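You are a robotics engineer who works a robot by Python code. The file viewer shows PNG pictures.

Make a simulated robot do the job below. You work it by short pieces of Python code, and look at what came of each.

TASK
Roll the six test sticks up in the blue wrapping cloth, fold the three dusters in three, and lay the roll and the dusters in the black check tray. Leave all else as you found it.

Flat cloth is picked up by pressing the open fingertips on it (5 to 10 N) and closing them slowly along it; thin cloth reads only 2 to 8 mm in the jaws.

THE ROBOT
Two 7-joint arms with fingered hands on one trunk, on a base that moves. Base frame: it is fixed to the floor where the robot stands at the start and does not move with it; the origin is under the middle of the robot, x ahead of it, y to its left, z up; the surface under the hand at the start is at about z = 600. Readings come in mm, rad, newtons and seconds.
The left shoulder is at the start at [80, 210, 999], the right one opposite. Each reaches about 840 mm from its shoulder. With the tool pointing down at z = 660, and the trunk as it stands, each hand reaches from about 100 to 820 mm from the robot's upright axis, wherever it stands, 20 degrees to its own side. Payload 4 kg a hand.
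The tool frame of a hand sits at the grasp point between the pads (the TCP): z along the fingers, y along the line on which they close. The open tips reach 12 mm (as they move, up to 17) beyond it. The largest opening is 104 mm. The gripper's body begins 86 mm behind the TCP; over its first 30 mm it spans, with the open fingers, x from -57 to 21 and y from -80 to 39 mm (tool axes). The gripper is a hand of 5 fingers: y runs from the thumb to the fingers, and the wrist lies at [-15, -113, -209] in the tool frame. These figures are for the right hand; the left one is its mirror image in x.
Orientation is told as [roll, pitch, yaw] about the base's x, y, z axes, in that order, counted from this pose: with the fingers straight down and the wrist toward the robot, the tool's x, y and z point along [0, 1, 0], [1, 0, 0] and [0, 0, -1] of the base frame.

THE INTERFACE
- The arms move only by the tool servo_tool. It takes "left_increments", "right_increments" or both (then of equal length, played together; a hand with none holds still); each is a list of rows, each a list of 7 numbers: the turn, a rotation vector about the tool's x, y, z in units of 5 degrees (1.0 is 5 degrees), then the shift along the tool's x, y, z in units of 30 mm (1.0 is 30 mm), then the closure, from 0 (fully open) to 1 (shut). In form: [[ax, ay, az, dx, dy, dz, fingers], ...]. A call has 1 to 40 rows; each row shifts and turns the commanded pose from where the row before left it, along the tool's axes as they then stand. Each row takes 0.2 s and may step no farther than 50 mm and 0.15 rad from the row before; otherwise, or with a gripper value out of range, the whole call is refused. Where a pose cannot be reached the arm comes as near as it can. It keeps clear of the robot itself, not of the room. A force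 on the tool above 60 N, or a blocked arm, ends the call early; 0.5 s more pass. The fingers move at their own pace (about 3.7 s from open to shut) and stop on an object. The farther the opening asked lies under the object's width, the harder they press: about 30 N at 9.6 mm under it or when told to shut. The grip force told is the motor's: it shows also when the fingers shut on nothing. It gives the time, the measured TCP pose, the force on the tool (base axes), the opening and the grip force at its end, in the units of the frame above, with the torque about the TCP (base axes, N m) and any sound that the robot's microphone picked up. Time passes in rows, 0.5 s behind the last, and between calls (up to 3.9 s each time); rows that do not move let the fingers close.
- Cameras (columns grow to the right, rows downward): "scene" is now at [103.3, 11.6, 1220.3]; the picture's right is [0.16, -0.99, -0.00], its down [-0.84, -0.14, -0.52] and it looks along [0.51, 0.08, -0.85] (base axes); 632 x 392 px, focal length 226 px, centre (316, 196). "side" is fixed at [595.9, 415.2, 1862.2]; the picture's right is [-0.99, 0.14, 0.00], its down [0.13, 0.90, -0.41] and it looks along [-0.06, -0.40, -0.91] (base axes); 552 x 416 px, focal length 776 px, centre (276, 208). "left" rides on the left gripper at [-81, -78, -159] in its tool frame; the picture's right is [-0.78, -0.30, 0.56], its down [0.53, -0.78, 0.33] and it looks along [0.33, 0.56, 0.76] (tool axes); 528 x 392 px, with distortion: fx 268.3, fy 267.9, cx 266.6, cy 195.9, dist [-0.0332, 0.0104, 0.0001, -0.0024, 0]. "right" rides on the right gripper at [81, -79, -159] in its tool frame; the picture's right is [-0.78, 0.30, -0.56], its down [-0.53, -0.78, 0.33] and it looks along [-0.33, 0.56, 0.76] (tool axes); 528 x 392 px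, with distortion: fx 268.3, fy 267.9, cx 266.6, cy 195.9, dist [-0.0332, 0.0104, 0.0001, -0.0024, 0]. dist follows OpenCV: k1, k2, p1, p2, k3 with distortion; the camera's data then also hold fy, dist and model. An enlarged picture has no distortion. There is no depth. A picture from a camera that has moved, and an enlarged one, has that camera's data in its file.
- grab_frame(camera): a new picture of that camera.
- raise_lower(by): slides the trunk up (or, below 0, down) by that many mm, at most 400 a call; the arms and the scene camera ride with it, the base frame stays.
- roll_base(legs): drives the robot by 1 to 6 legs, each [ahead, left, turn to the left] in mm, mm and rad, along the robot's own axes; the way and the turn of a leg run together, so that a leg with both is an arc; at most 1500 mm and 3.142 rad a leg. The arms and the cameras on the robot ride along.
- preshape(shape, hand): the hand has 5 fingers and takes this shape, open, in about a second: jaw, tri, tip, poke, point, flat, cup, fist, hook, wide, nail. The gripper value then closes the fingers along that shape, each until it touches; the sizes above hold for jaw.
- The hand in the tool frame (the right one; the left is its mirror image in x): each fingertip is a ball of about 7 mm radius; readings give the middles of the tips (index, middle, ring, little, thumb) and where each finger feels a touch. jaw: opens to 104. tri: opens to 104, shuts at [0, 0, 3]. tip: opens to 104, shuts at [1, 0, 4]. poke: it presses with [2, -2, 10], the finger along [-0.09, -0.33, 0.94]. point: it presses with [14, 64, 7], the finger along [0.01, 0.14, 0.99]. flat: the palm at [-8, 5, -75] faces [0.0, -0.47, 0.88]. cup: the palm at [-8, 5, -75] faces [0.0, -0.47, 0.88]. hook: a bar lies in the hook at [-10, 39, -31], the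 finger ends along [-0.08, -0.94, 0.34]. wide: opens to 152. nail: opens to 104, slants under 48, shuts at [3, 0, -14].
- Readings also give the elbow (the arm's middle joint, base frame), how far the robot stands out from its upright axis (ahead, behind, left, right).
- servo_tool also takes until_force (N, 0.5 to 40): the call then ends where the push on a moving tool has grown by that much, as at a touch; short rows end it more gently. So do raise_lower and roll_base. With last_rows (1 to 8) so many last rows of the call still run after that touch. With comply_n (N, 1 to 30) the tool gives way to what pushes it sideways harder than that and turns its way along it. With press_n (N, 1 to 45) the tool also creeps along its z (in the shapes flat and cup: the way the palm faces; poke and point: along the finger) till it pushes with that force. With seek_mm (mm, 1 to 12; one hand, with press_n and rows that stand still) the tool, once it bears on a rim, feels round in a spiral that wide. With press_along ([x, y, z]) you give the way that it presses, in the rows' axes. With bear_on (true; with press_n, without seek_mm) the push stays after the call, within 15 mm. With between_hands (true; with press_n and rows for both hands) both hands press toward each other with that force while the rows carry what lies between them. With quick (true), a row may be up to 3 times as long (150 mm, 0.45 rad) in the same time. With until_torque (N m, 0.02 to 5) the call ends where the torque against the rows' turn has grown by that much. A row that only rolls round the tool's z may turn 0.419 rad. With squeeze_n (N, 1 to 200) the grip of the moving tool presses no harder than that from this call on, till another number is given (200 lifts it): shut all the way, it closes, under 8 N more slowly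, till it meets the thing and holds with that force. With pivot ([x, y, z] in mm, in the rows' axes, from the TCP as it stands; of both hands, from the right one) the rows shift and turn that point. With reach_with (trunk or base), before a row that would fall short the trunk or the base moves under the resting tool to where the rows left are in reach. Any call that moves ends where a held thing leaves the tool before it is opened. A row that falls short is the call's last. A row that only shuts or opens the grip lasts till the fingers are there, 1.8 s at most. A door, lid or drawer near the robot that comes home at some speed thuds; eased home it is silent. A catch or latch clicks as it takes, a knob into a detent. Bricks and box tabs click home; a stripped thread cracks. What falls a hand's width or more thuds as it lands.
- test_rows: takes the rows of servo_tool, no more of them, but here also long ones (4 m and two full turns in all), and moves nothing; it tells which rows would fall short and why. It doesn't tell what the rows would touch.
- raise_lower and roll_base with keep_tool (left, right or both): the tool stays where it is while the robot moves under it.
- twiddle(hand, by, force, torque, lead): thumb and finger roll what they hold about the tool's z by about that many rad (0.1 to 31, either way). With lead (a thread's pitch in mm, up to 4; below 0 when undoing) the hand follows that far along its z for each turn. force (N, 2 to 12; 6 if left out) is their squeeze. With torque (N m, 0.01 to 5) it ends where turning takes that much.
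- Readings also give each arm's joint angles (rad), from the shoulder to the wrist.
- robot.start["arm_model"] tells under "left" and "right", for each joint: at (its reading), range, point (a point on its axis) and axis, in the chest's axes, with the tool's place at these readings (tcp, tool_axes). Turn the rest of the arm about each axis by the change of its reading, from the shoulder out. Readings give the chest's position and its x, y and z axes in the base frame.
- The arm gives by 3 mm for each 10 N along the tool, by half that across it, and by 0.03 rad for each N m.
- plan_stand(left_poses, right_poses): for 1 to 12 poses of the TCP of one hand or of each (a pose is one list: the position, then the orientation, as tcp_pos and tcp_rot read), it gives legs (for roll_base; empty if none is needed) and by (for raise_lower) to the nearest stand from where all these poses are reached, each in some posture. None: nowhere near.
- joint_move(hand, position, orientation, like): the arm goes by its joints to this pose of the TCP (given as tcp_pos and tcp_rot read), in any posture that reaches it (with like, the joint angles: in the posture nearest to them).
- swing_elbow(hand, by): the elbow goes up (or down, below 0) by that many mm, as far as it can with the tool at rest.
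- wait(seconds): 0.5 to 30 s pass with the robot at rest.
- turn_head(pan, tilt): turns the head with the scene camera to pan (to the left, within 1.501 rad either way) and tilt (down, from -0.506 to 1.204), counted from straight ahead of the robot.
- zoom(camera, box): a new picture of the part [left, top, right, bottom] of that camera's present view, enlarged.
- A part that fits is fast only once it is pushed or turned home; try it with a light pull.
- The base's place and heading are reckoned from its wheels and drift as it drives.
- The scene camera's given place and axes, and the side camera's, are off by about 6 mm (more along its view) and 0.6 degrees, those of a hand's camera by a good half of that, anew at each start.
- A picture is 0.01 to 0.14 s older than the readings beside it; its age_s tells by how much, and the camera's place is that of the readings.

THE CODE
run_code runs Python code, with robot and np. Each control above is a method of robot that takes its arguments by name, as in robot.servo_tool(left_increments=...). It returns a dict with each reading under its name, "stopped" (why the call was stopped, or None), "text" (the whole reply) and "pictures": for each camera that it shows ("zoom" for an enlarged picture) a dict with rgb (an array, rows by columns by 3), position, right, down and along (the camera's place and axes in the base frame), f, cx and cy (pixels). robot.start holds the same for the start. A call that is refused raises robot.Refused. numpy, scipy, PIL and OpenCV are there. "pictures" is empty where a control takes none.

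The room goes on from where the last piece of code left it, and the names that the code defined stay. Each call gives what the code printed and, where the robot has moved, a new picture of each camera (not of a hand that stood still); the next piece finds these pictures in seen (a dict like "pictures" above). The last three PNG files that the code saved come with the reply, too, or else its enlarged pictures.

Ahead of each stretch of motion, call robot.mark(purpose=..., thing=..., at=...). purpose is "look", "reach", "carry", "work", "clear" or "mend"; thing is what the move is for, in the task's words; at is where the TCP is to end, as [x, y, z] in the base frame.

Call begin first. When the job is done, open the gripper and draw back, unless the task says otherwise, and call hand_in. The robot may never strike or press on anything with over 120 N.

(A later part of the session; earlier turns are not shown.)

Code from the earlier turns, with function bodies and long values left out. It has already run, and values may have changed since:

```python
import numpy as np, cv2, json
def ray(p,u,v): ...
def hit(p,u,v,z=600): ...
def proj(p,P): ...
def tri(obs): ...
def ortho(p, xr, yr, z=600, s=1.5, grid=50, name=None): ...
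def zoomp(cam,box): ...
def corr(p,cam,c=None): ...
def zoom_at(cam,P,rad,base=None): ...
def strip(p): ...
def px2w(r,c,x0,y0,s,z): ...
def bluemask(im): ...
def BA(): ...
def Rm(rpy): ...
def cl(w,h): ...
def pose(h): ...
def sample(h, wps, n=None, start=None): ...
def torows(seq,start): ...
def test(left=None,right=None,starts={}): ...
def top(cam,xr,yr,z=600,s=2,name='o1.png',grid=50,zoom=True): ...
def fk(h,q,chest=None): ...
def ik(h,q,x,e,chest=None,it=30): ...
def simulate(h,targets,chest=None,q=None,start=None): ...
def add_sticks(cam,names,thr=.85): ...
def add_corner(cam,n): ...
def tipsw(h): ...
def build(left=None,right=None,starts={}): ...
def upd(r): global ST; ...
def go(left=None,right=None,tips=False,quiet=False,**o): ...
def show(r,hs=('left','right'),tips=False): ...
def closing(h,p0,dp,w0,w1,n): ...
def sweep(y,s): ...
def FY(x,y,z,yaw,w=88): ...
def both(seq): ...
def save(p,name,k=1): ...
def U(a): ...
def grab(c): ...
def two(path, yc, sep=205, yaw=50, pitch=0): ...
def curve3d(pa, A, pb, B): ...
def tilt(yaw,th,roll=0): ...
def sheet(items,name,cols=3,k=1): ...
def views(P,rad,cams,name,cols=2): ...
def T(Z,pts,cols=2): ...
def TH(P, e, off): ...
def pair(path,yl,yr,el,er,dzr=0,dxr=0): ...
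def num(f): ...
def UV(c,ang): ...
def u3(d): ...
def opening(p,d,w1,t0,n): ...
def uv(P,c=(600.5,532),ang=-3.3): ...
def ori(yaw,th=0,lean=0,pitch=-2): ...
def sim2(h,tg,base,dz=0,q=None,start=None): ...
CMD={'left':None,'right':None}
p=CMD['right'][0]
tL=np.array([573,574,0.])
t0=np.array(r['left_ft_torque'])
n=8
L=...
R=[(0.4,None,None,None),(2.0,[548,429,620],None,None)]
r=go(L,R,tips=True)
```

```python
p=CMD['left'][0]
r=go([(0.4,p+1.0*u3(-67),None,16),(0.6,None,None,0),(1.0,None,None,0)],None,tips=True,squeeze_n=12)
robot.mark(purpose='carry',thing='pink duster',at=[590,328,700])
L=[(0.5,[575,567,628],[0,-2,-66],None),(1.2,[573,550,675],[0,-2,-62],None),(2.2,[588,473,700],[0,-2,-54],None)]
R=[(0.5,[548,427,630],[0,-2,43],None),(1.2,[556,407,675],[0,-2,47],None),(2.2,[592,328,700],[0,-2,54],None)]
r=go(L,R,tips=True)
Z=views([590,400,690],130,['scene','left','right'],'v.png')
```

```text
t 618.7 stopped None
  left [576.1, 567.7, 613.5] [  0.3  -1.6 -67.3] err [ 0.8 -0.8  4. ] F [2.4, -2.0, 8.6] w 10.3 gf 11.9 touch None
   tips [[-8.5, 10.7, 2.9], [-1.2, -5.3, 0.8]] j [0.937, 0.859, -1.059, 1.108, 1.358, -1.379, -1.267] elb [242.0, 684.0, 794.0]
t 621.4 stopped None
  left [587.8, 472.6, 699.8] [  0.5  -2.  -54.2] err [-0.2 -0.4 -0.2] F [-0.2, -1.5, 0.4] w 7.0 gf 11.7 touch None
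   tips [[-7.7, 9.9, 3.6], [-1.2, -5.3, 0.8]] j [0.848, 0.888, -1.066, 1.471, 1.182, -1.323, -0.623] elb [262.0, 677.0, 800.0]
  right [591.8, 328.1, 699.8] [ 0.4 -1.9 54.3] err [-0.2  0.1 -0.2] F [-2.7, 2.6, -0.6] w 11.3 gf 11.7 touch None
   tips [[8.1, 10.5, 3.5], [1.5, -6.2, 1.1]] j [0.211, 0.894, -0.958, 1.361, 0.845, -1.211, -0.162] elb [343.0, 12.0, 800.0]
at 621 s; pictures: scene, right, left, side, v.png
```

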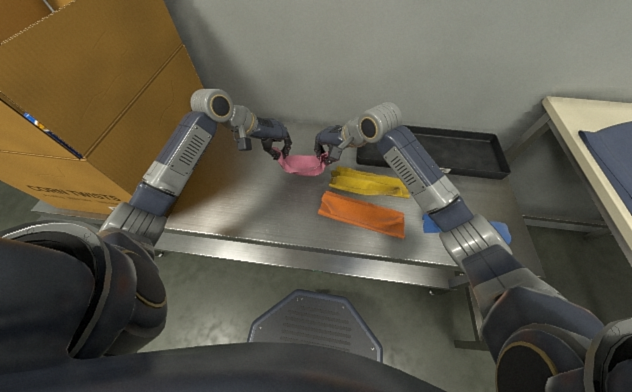

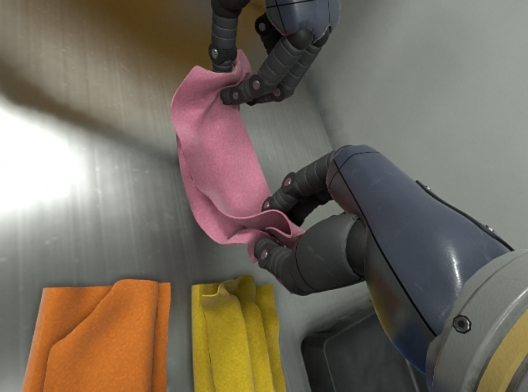

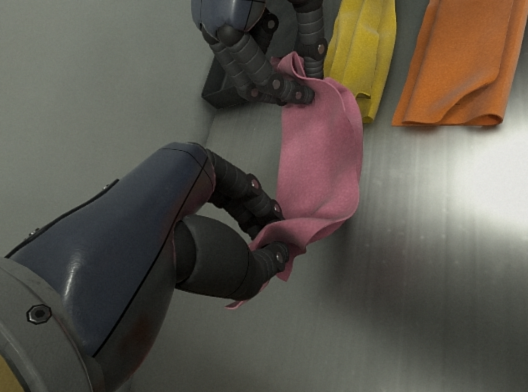

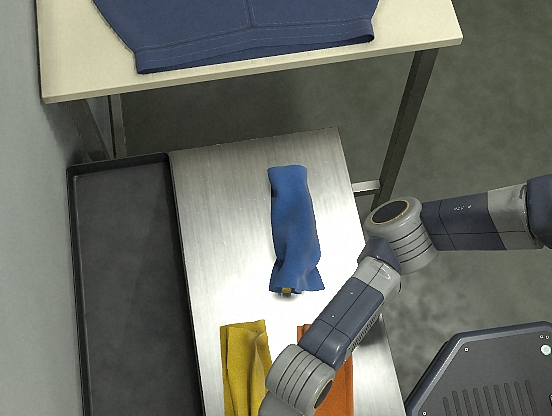

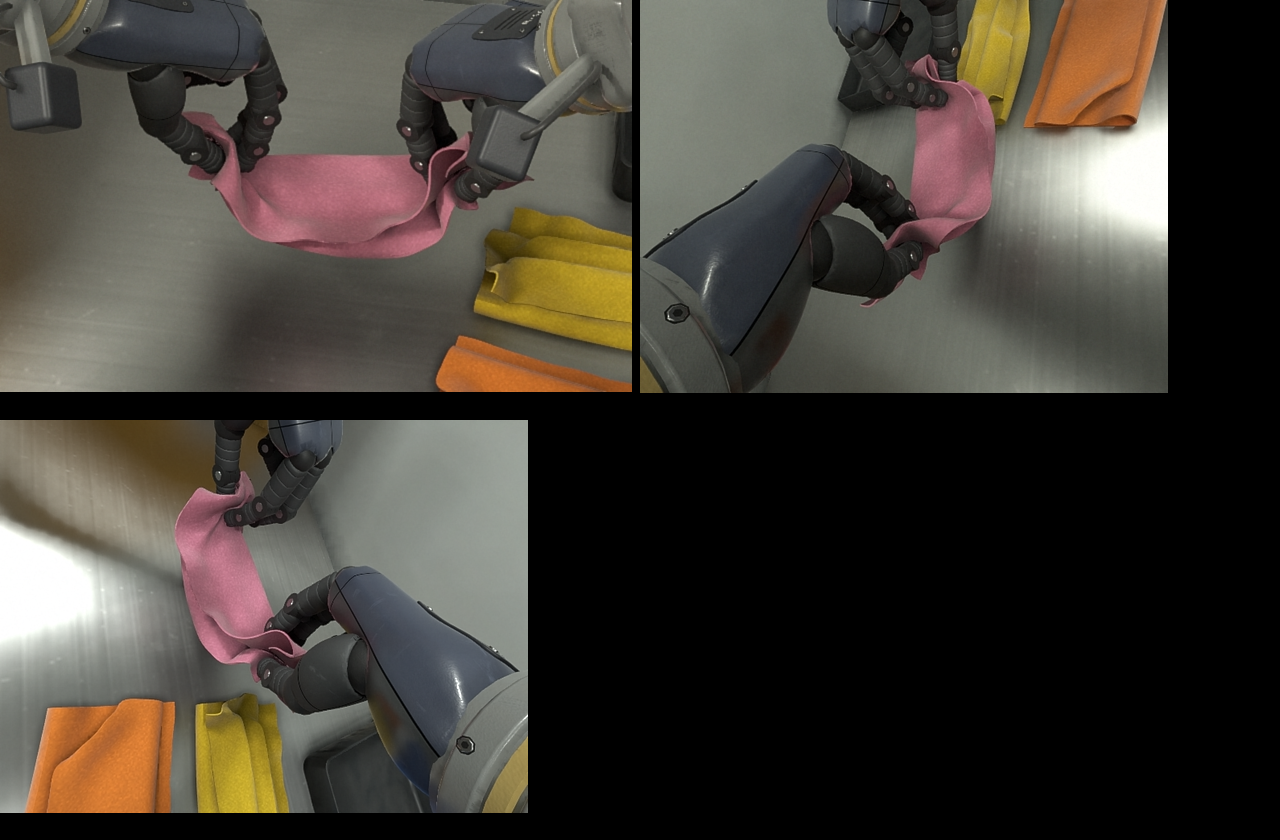

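```python
robot.mark(purpose='carry',thing='pink duster',at=[618,134,700])
r=upd(robot.roll_base(legs=[[26,-194,0]]))
CMD={'left':None,'right':None}
show(r); print(r['robot x, y, heading'],r['chest position'])
Z=views([620,200,680],130,['scene','side','left','right'],'v.png')
q=top('scene',(640,900),(-290,270),z=603,s=2,name='o2.png',grid=20)
```

```text
t 630.9 stopped None
  left [612.3, 278.8, 699.2] [  0.3  -2.  -54.1]  F [0.4, -1.6, -0.2] w 7.0 gf 12.2 touch None
  right [616.8, 134.6, 699.7] [ 0.3 -1.8 54.3]  F [-1.8, -0.5, -0.3] w 11.3 gf 12.3 touch None
[71.7, 87.9, 0.004] [73.3, 92.7, 997.0]
at 631 s; pictures: scene, right, left, side, v.png, o2.png
```

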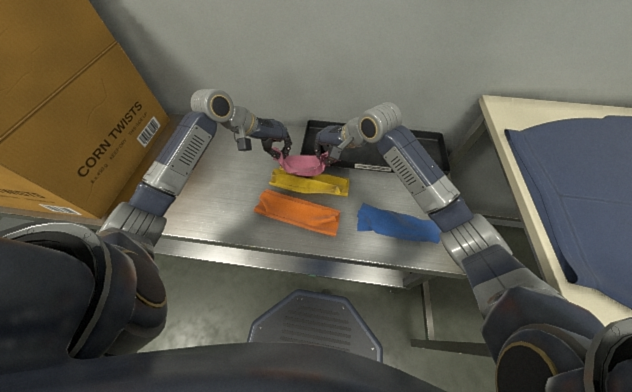

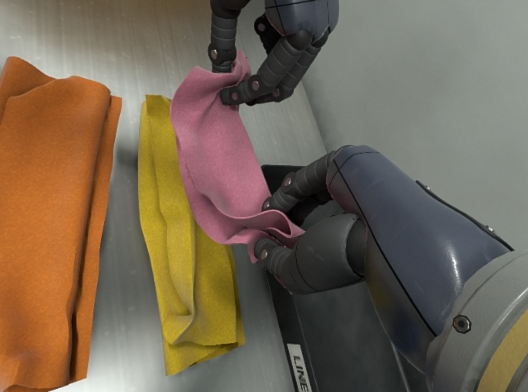

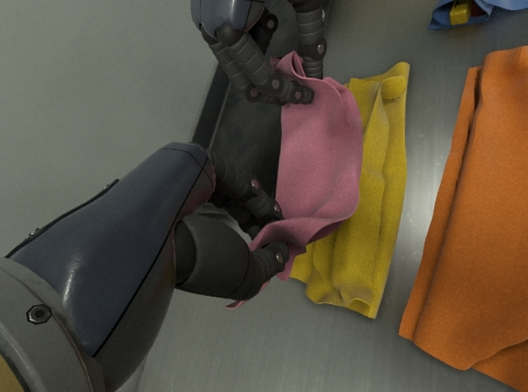

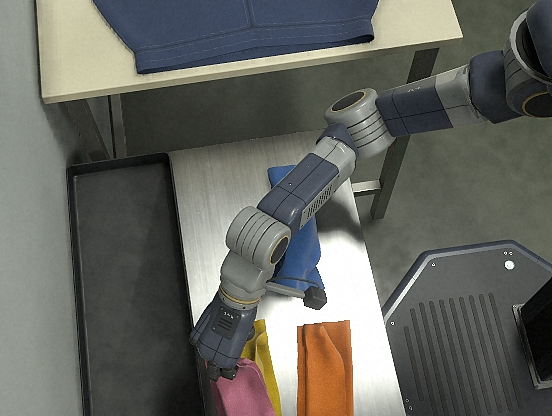

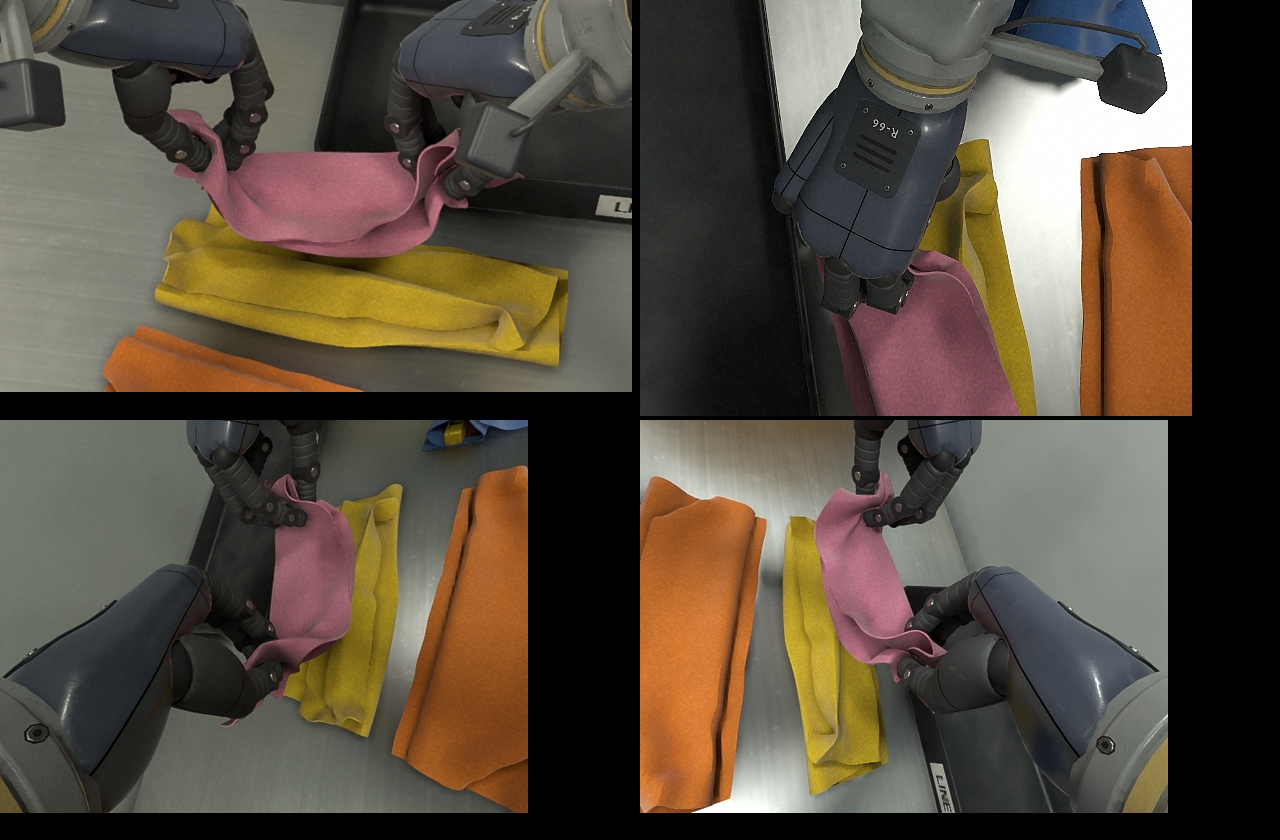

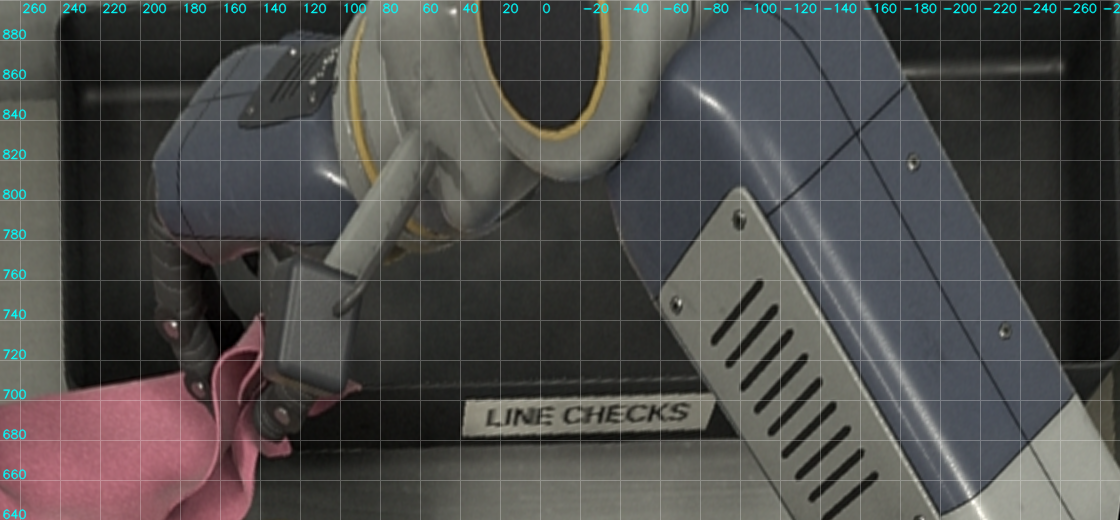

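```python
TR=UV((769,-16),-1.8)
path=[(1.2,-60,165,700,-5),(2.2,35,125,680,-12),(2.9,60,116,655,-15),(3.6,57,116,634,-15)]
L=[(t,TR(u,v+72.5,z),ori(-54,th),None) for t,u,v,z,th in path]
R=[(t,TR(u,v-72.5,z),ori(54,th),None) for t,u,v,z,th in path]
simulate('left',[(np.round(w[1]),w[2]) for w in L]+[(np.round(TR(52,188,617)),ori(-54,-15))])
simulate('right',[(np.round(w[1]),w[2]) for w in R]+[(np.round(TR(52,44,617)),ori(54,-15))])
_=test(L+[(4.2,TR(52,188,617),ori(-54,-15),None)],R+[(4.2,TR(52,44,617),ori(54,-15),None)],{})
```

```text
[702. 219. 700.] [  4.1  -4.9 -54.2] err 0.000 elbow [358. 443. 830.] wrist [625. 325. 899.] q [ 0.53  1.02 -1.01  1.13  1.18 -1.12 -0.65]
[798. 183. 680.] [  9.8  -9.  -54.9] err 0.000 elbow [410. 375. 862.] wrist [698. 289. 868.] q [ 0.22  1.15 -0.91  0.6   1.3  -0.87 -0.96]
[823. 174. 655.] [ 12.3 -10.7 -55.4] err 0.000 elbow [420. 342. 869.] wrist [713. 280. 838.] q [ 0.09  1.18 -0.83  0.34  1.4  -0.76 -1.18]
[820. 174. 634.] [ 12.3 -10.7 -55.4] err 0.000 elbow [418. 336. 863.] wrist [710. 280. 817.] q [ 0.07  1.16 -0.8   0.29  1.43 -0.73 -1.25]
[815. 174. 617.] [ 12.3 -10.7 -55.4] err 0.000 elbow [415. 334. 856.] wrist [705. 280. 800.] q [ 0.07  1.13 -0.79  0.28  1.44 -0.71 -1.29]
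[706.  75. 700.] [-4.1 -4.9 54.2] err 0.000 elbow [ 385. -190.  824.] wrist [629. -31. 899.] q [ 0.24  1.   -0.88  1.07  0.97 -1.08 -0.47]
[802.  38. 680.] [-9.8 -9.  54.9] err 0.000 elbow [ 415. -158.  859.] wrist [702. -68. 868.] q [ 0.1   1.14 -0.76  0.54  1.17 -0.86 -0.93]
[828.  29. 655.] [-12.3 -10.7  55.4] err 0.000 elbow [ 425. -132.  874.] wrist [718. -78. 838.] q [ 0.01  1.2  -0.67  0.25  1.3  -0.75 -1.22]
[825.  29. 634.] [-12.3 -10.7  55.4] err 0.000 elbow [ 423. -126.  870.] wrist [715. -78. 817.] q [-0.01  1.19 -0.64  0.19  1.33 -0.72 -1.3 ]
[820.  30. 617.] [-12.3 -10.7  55.4] err 0.000 elbow [ 420. -124.  864.] wrist [710. -77. 800.] q [-0.02  1.16 -0.63  0.17  1.35 -0.69 -1.34]
every row is in reach
left fingertips at the last pose, as now bent (base frame): [[815.0, 160.0, 615.0], [828.0, 171.0, 618.0], [814.0, 193.0, 684.0], [822.0, 201.0, 692.0], [812.0, 176.0, 615.0]]
right fingertips at the last pose, as now bent (base frame): [[820.0, 43.0, 614.0], [833.0, 33.0, 619.0], [818.0, 9.0, 684.0], [826.0, 1.0, 692.0], [816.0, 25.0, 615.0]]
at 631 s; pictures: scene, side
```

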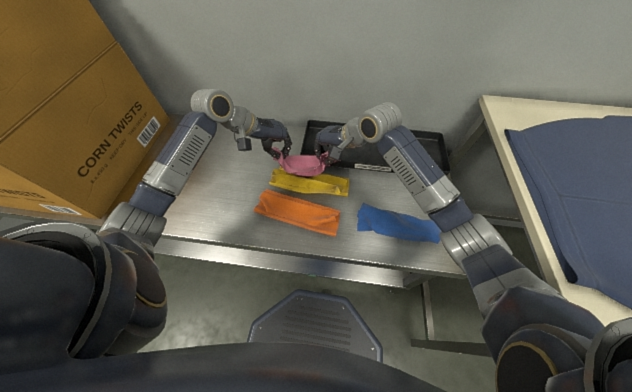

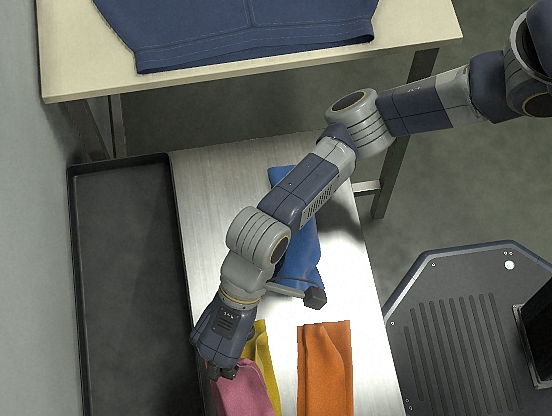

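```python
Z=views([620,200,680],130,['scene','side','left','right'],'v.png')
for z in (750,770,790): print(z,hit(Z[1],773-640,205,z).round())
print('finger',hit(Z[1],822-640,300,740).round())
z1=zoom_at('side',[860,-240,640],90); save(z1,'p1.png',2)
z2=zoom_at('right',[840,230,630],90); save(z2,'p2.png',2)
z3=zoom_at('scene',[850,250,630],90); save(z3,'p3.png',2)
W=[corr(z1,'side'),corr(z2,'right'),corr(z3,'scene')]
```

```text
750 [676. 116. 750.]
770 [674. 122. 770.]
790 [673. 127. 790.]
finger [657. 166. 740.]
at 631 s; pictures: p1.png, p2.png, p3.png
```

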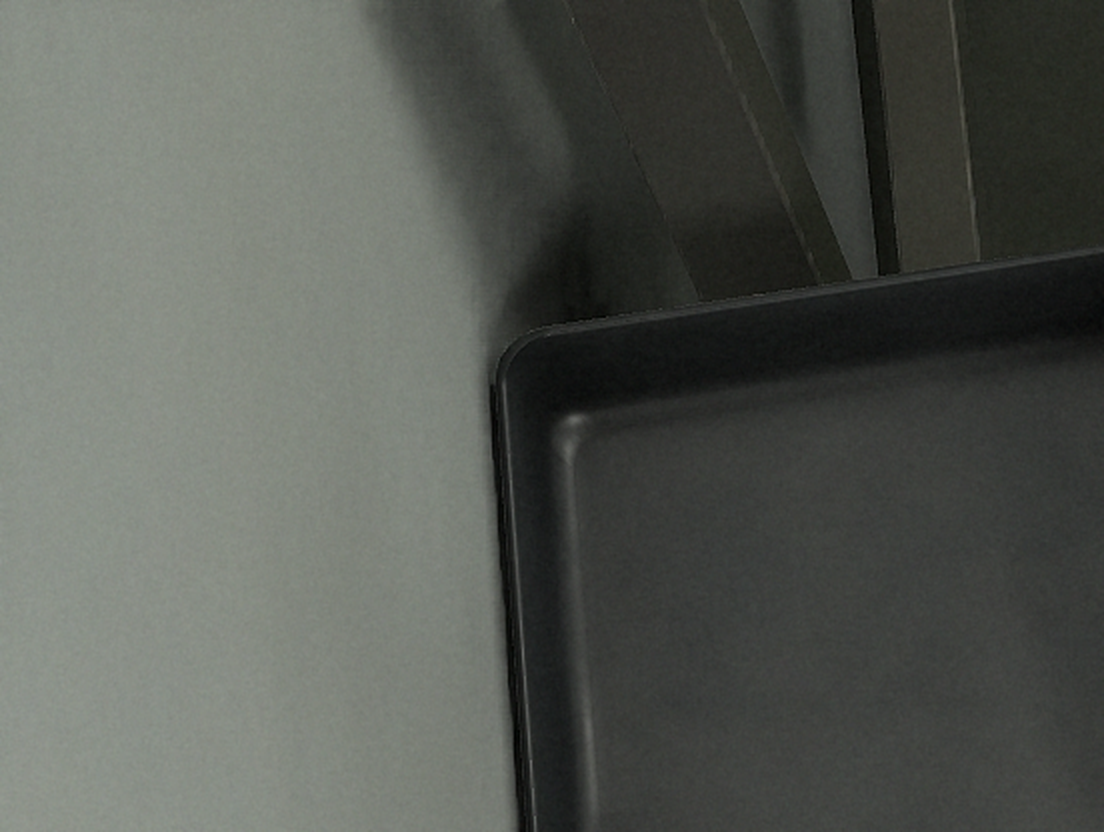

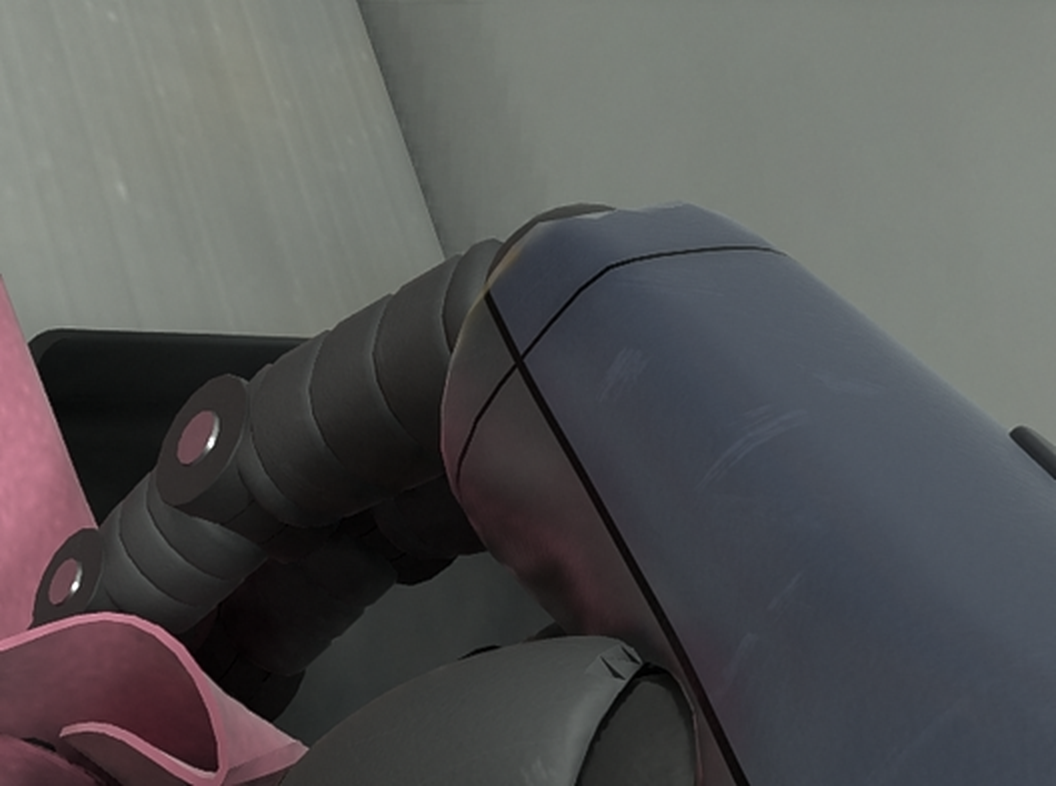

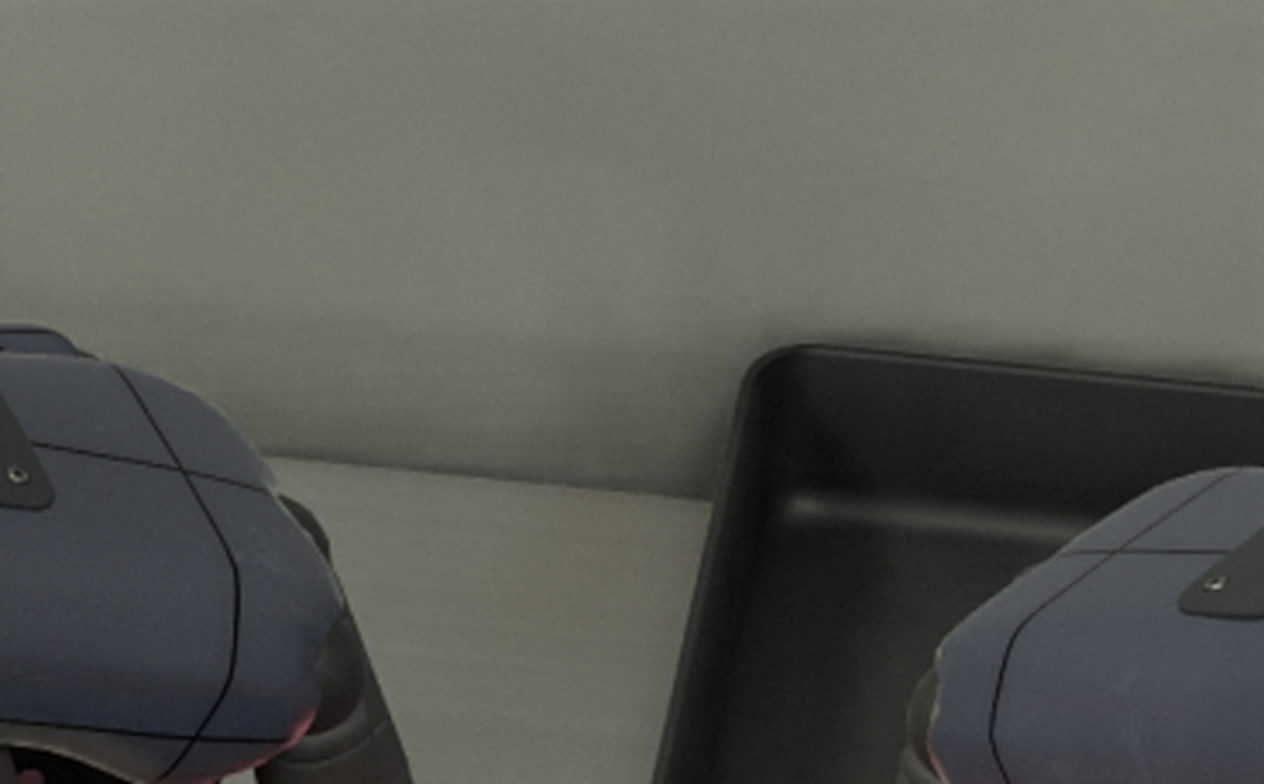

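```python
robot.mark(purpose='carry',thing='pink duster',at=TR(48,44,618))
path=[(1.1,-60,168,725,-8),(2.0,20,126,748,-17),(2.6,52,116,755,-20)]
L=[(t,TR(u,v+72.5,z),ori(-54,th),None) for t,u,v,z,th in path]
R=[(t,TR(u,v-72.5,z),ori(54,th),None) for t,u,v,z,th in path]
r=go(L,R,tips=True)
r=upd(robot.raise_lower(by=-95)); CMD={'left':None,'right':None}; show(r,tips=True); print(r['chest position'])
Z=views([810,100,640],130,['scene','side','left','right'],'v.png')
```

```text
t 634.7 stopped None
  left [814.6, 173.6, 755.1] [ 16.7 -13.2 -56.4] err [-0.5 -0.4  0.1] F [0.5, -1.5, 0.7] w 7.0 gf 12.0 touch None
   tips [[-7.7, 9.9, 3.6], [-1.2, -5.3, 0.8]] j [0.262, 1.19, -0.892, 0.778, 1.203, -0.866, -0.845] elb [411.0, 387.0, 874.0]
  right [819.2, 28.5, 755.0] [-16.6 -13.9  56.4] err [-0.4 -0.6  0. ] F [-5.2, 0.4, -0.1] w 11.3 gf 12.3 touch None
   tips [[8.1, 10.5, 3.5], [1.5, -6.2, 1.1]] j [0.175, 1.164, -0.738, 0.738, 1.086, -0.885, -0.864] elb [414.0, -179.0, 865.0]
t 636.4 stopped None
  left [814.8, 173.6, 661.6] [ 16.7 -13.2 -56.4]  F [0.2, -0.2, 0.0] w 7.0 gf 11.9 touch None
   tips [[-7.7, 9.9, 3.6], [-1.2, -5.3, 0.8]] j [0.264, 1.199, -0.909, 0.775, 1.218, -0.86, -0.843] elb [412.0, 388.0, 782.0]
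  right [819.0, 28.0, 661.4] [-16.6 -13.9  56.4]  F [-2.5, 1.3, -1.3] w 11.3 gf 11.5 touch None
   tips [[8.1, 10.5, 3.5], [1.5, -6.2, 1.1]] j [0.183, 1.173, -0.77, 0.738, 1.108, -0.876, -0.859] elb [414.0, -182.0, 773.0]
[73.7, 91.0, 902.2]
at 636 s; pictures: scene, right, left, side, v.png
```

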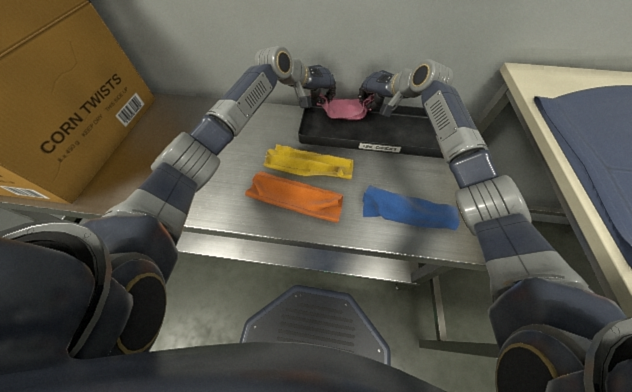

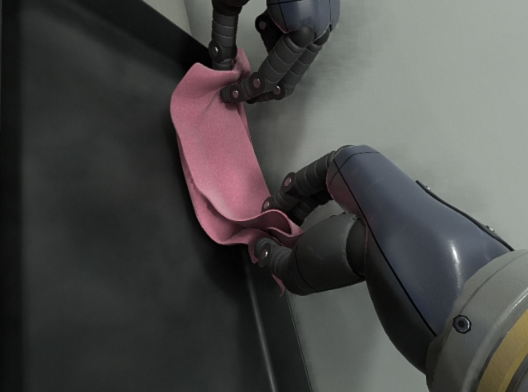

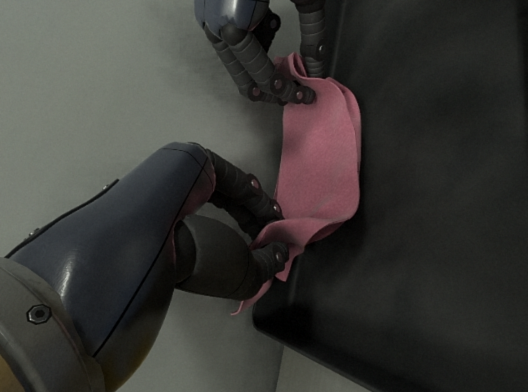

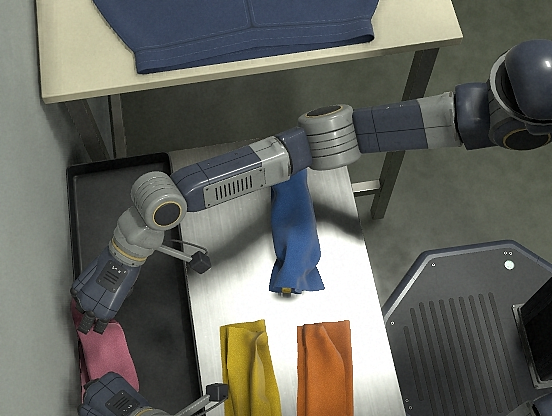

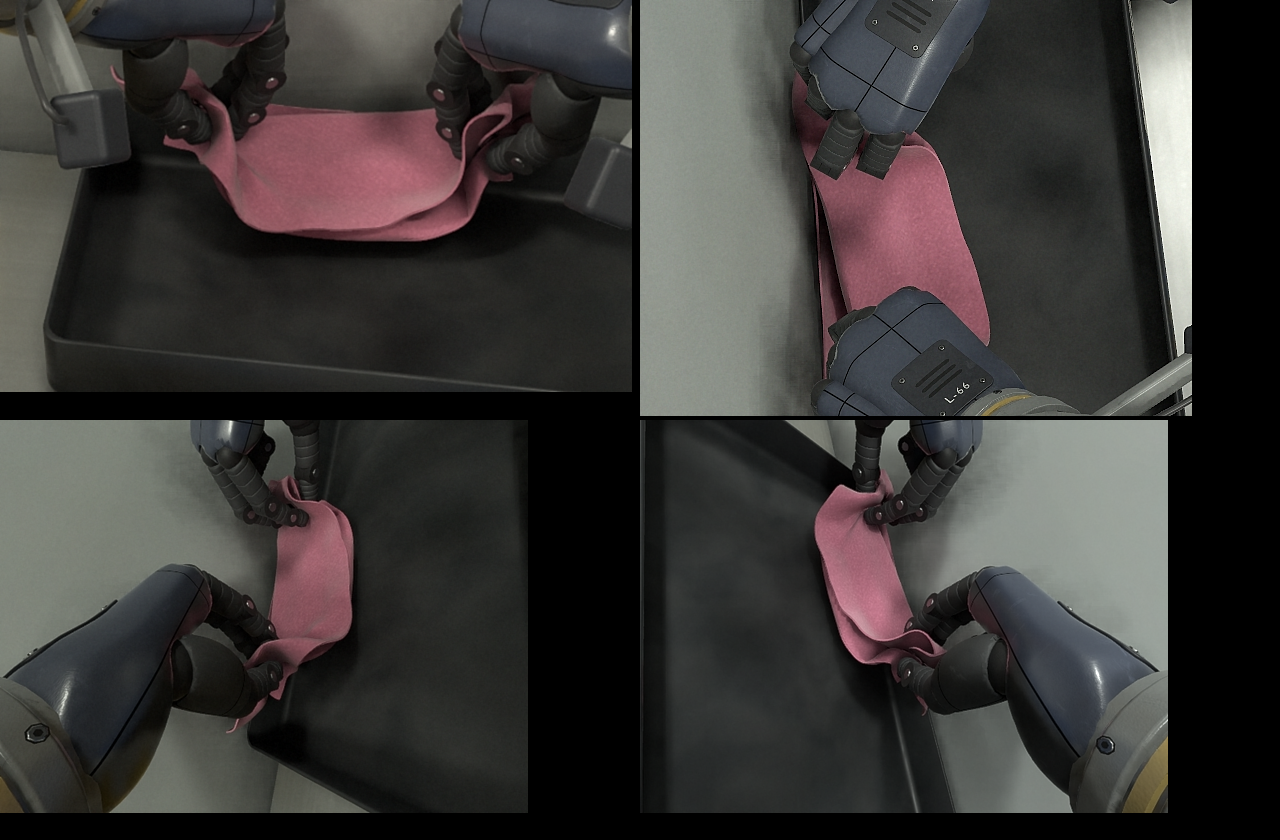

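```python
path=[(0.6,40,112,652,-15),(1.3,38,111,632,-11),(1.9,41,111,621,-10)]
L=[(t,TR(u,v+73,z),ori(-54,th),None) for t,u,v,z,th in path]
R=[(t,TR(u,v-73,z),ori(54,th),None) for t,u,v,z,th in path]
r=go(L,R,tips=True)
Z=views([805,100,620],135,['scene','side','left','right'],'v.png')
```

```text
t 638.8 stopped None
  left [804.2, 168.6, 620.4] [  8.2  -8.3 -54.8] err [ 0.2 -0.6 -1.1] F [0.8, -0.5, 1.2] w 7.0 gf 12.4 touch None
   tips [[-7.7, 9.9, 3.6], [-1.2, -5.3, 0.8]] j [0.178, 1.222, -0.874, 0.576, 1.283, -0.942, -0.892] elb [421.0, 365.0, 788.0]
  right [809.1, 23.7, 620.3] [-8.1 -7.6 54.4] err [ 0.5  0.4 -1.2] F [-3.0, 0.5, 1.8] w 11.3 gf 11.5 touch None
   tips [[8.1, 10.5, 3.5], [1.5, -6.2, 1.1]] j [0.108, 1.223, -0.74, 0.515, 1.164, -0.962, -0.902] elb [424.0, -162.0, 786.0]
at 639 s; pictures: scene, right, left, side, v.png
```

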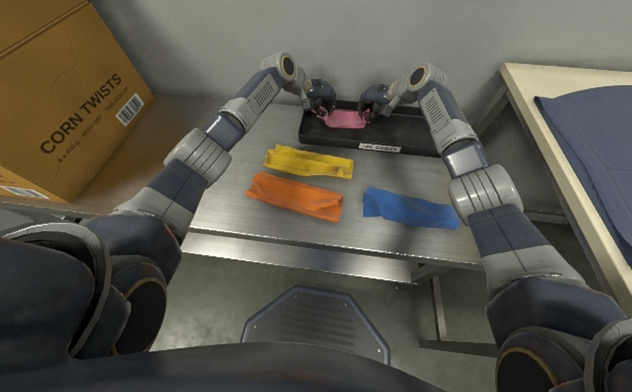

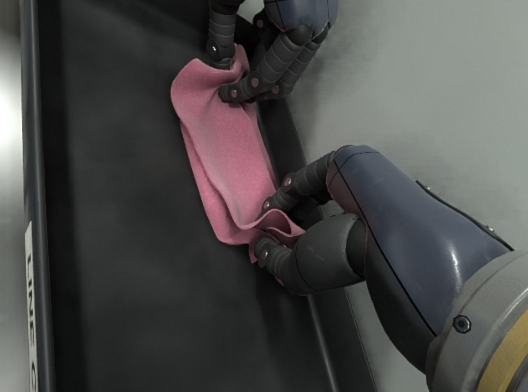

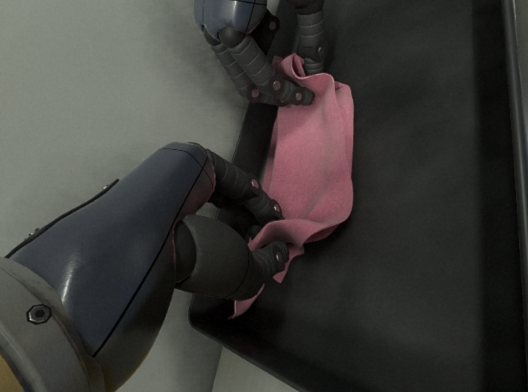

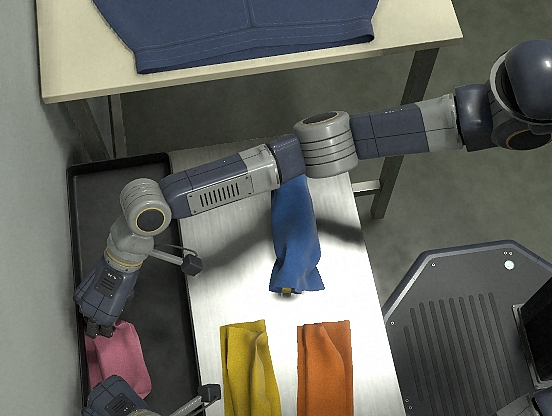

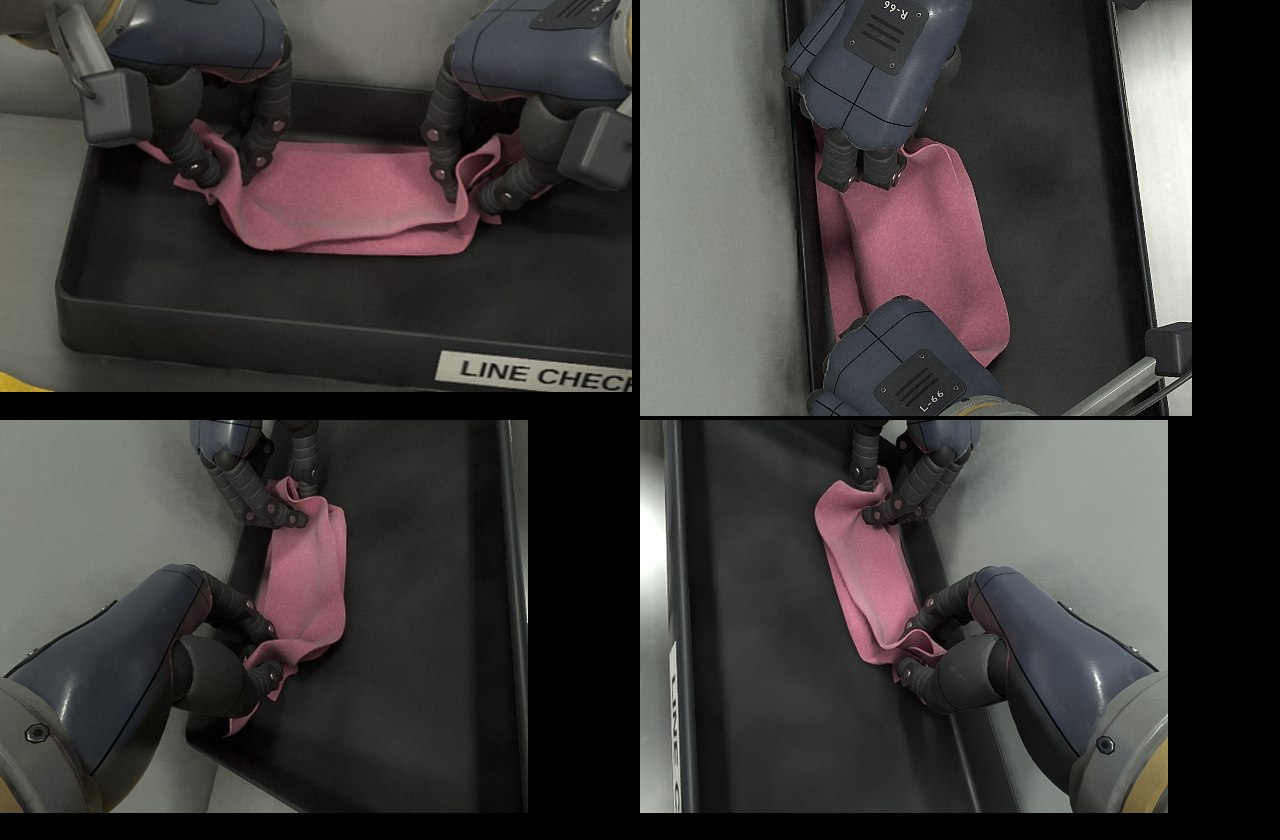

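```python
robot.mark(purpose='clear',thing='pink duster',at=[790,10,670])
pl=CMD['left'][0]+[0,-4,-6]; pr=CMD['right'][0]+[0,-4,-6]
n=8
L=[(0.5,pl,ori(-54,-9,0,0),None)]+[(0.5+(k+1)*.2,pl-u3(-54)*11*(k+1)/n+[0,0,1.5*(k+1)/n],ori(-54,-9,0,2*(k+1)/n+1),14+32*k/(n-1)) for k in range(n)]
R=[(0.5,pr,ori(54,-9,0,0),None)]+[(0.5+(k+1)*.2,pr-u3(54)*18*(k+1)/n+[0,0,2*(k+1)/n],ori(54,-9,0,2*(k+1)/n+1),16+38*k/(n-1)) for k in range(n)]
r=go(L+[(2.5,None,None,46)],R+[(2.5,None,None,54)],tips=True)
Z=views([805,100,620],135,['scene','side','left','right'],'v.png')
```

```text
t 641.6 stopped None
  left [798.5, 171.7, 618.3] [  7.1  -2.9 -53.8] err [ 1.  -2.4  1.3] F [1.6, -3.8, 6.5] w 32.4 gf 2.4 touch None
   tips [[-9.2, 25.9, 4.1], [-0.8, -19.1, 2.1]] j [0.14, 1.269, -0.902, 0.515, 1.246, -1.004, -0.833] elb [428.0, 356.0, 801.0]
  right [797.9, 5.8, 617.8] [-7.1 -2.  53.9] err [-0.1  1.1  0.3] F [-0.7, 3.2, 2.1] w 37.8 gf 3.1 touch None
   tips [[7.9, 22.5, 3.8], [-0.1, -24.1, 1.8]] j [0.115, 1.251, -0.771, 0.503, 1.124, -1.045, -0.852] elb [427.0, -165.0, 795.0]
at 642 s; pictures: scene, right, left, side, v.png
```

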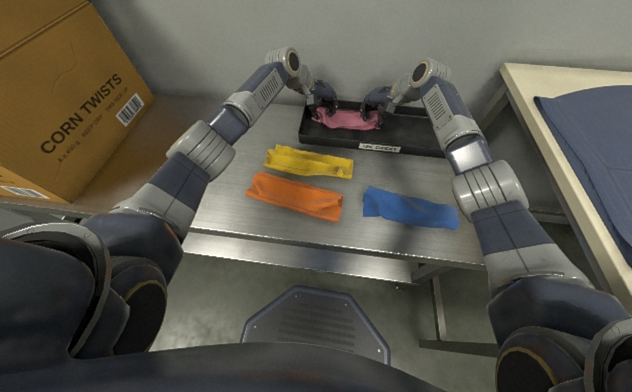

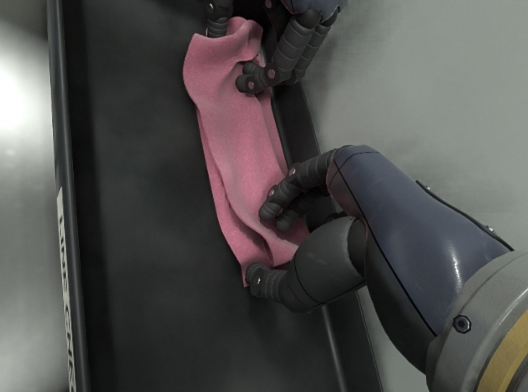

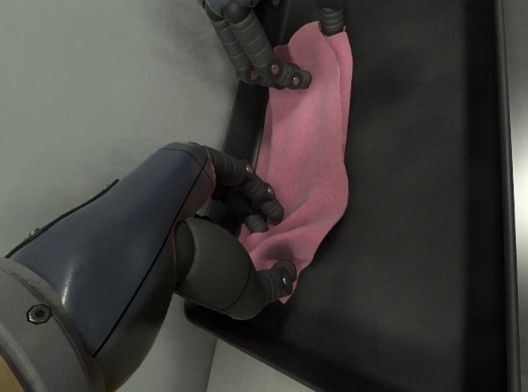

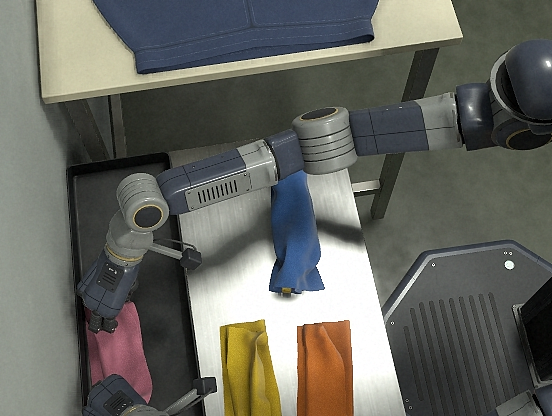

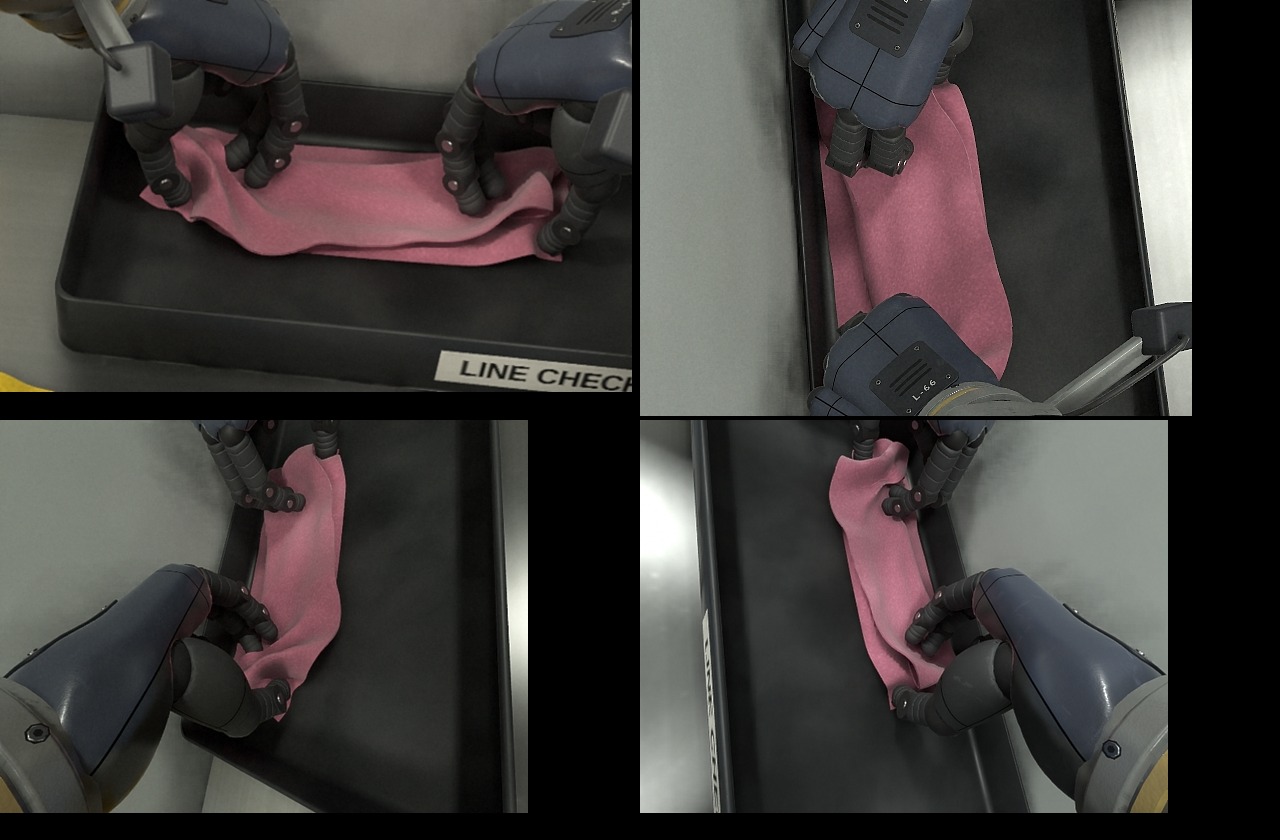

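```python
pl=CMD['left'][0]; pr=CMD['right'][0]
L=[(0.4,pl+[0,-1,2.5],ori(-54,-9,0,-2),40),(1.2,pl+[-20,1,2.5],ori(-50,-9,0,-3),40),(1.6,pl+[-21,-1,14],None,42),(2.4,pl+[-35,-4,60],ori(-50,-7),48)]
R=[(1.2,pr,None,42),(1.6,pr+[-1,0,12],None,44),(2.4,pr+[-25,0,60],ori(50,-7),48)]
r=go(L,R,tips=True)
Z=views([805,100,620],135,['scene','side','left','right'],'v.png')
q=top('scene',(400,900),(-260,360),z=606,s=1.8,name='o2.png',grid=20)
```

```text
t 644.7 stopped None
  left [762.5, 169.8, 675.8] [  5.3  -6.9 -50.6] err [-0.  -0.3 -1.2] F [-0.2, -1.4, -0.2] w 47.8 gf 0.0 touch None
   tips [[-8.2, 30.9, 3.8], [-0.2, -32.1, 3.6]] j [0.314, 1.223, -0.937, 0.925, 1.18, -1.091, -0.538] elb [410.0, 402.0, 789.0]
  right [773.4, 5.2, 675.7] [-5.2 -5.8 50.4] err [ 0.4  0.5 -1.8] F [-1.2, 0.9, -0.9] w 47.8 gf 0.0 touch None
   tips [[9.4, 31.4, 3.7], [-0.4, -32.3, 3.4]] j [0.251, 1.218, -0.799, 0.836, 1.096, -1.143, -0.606] elb [415.0, -202.0, 785.0]
at 645 s; pictures: scene, right, left, side, v.png, o2.png
```

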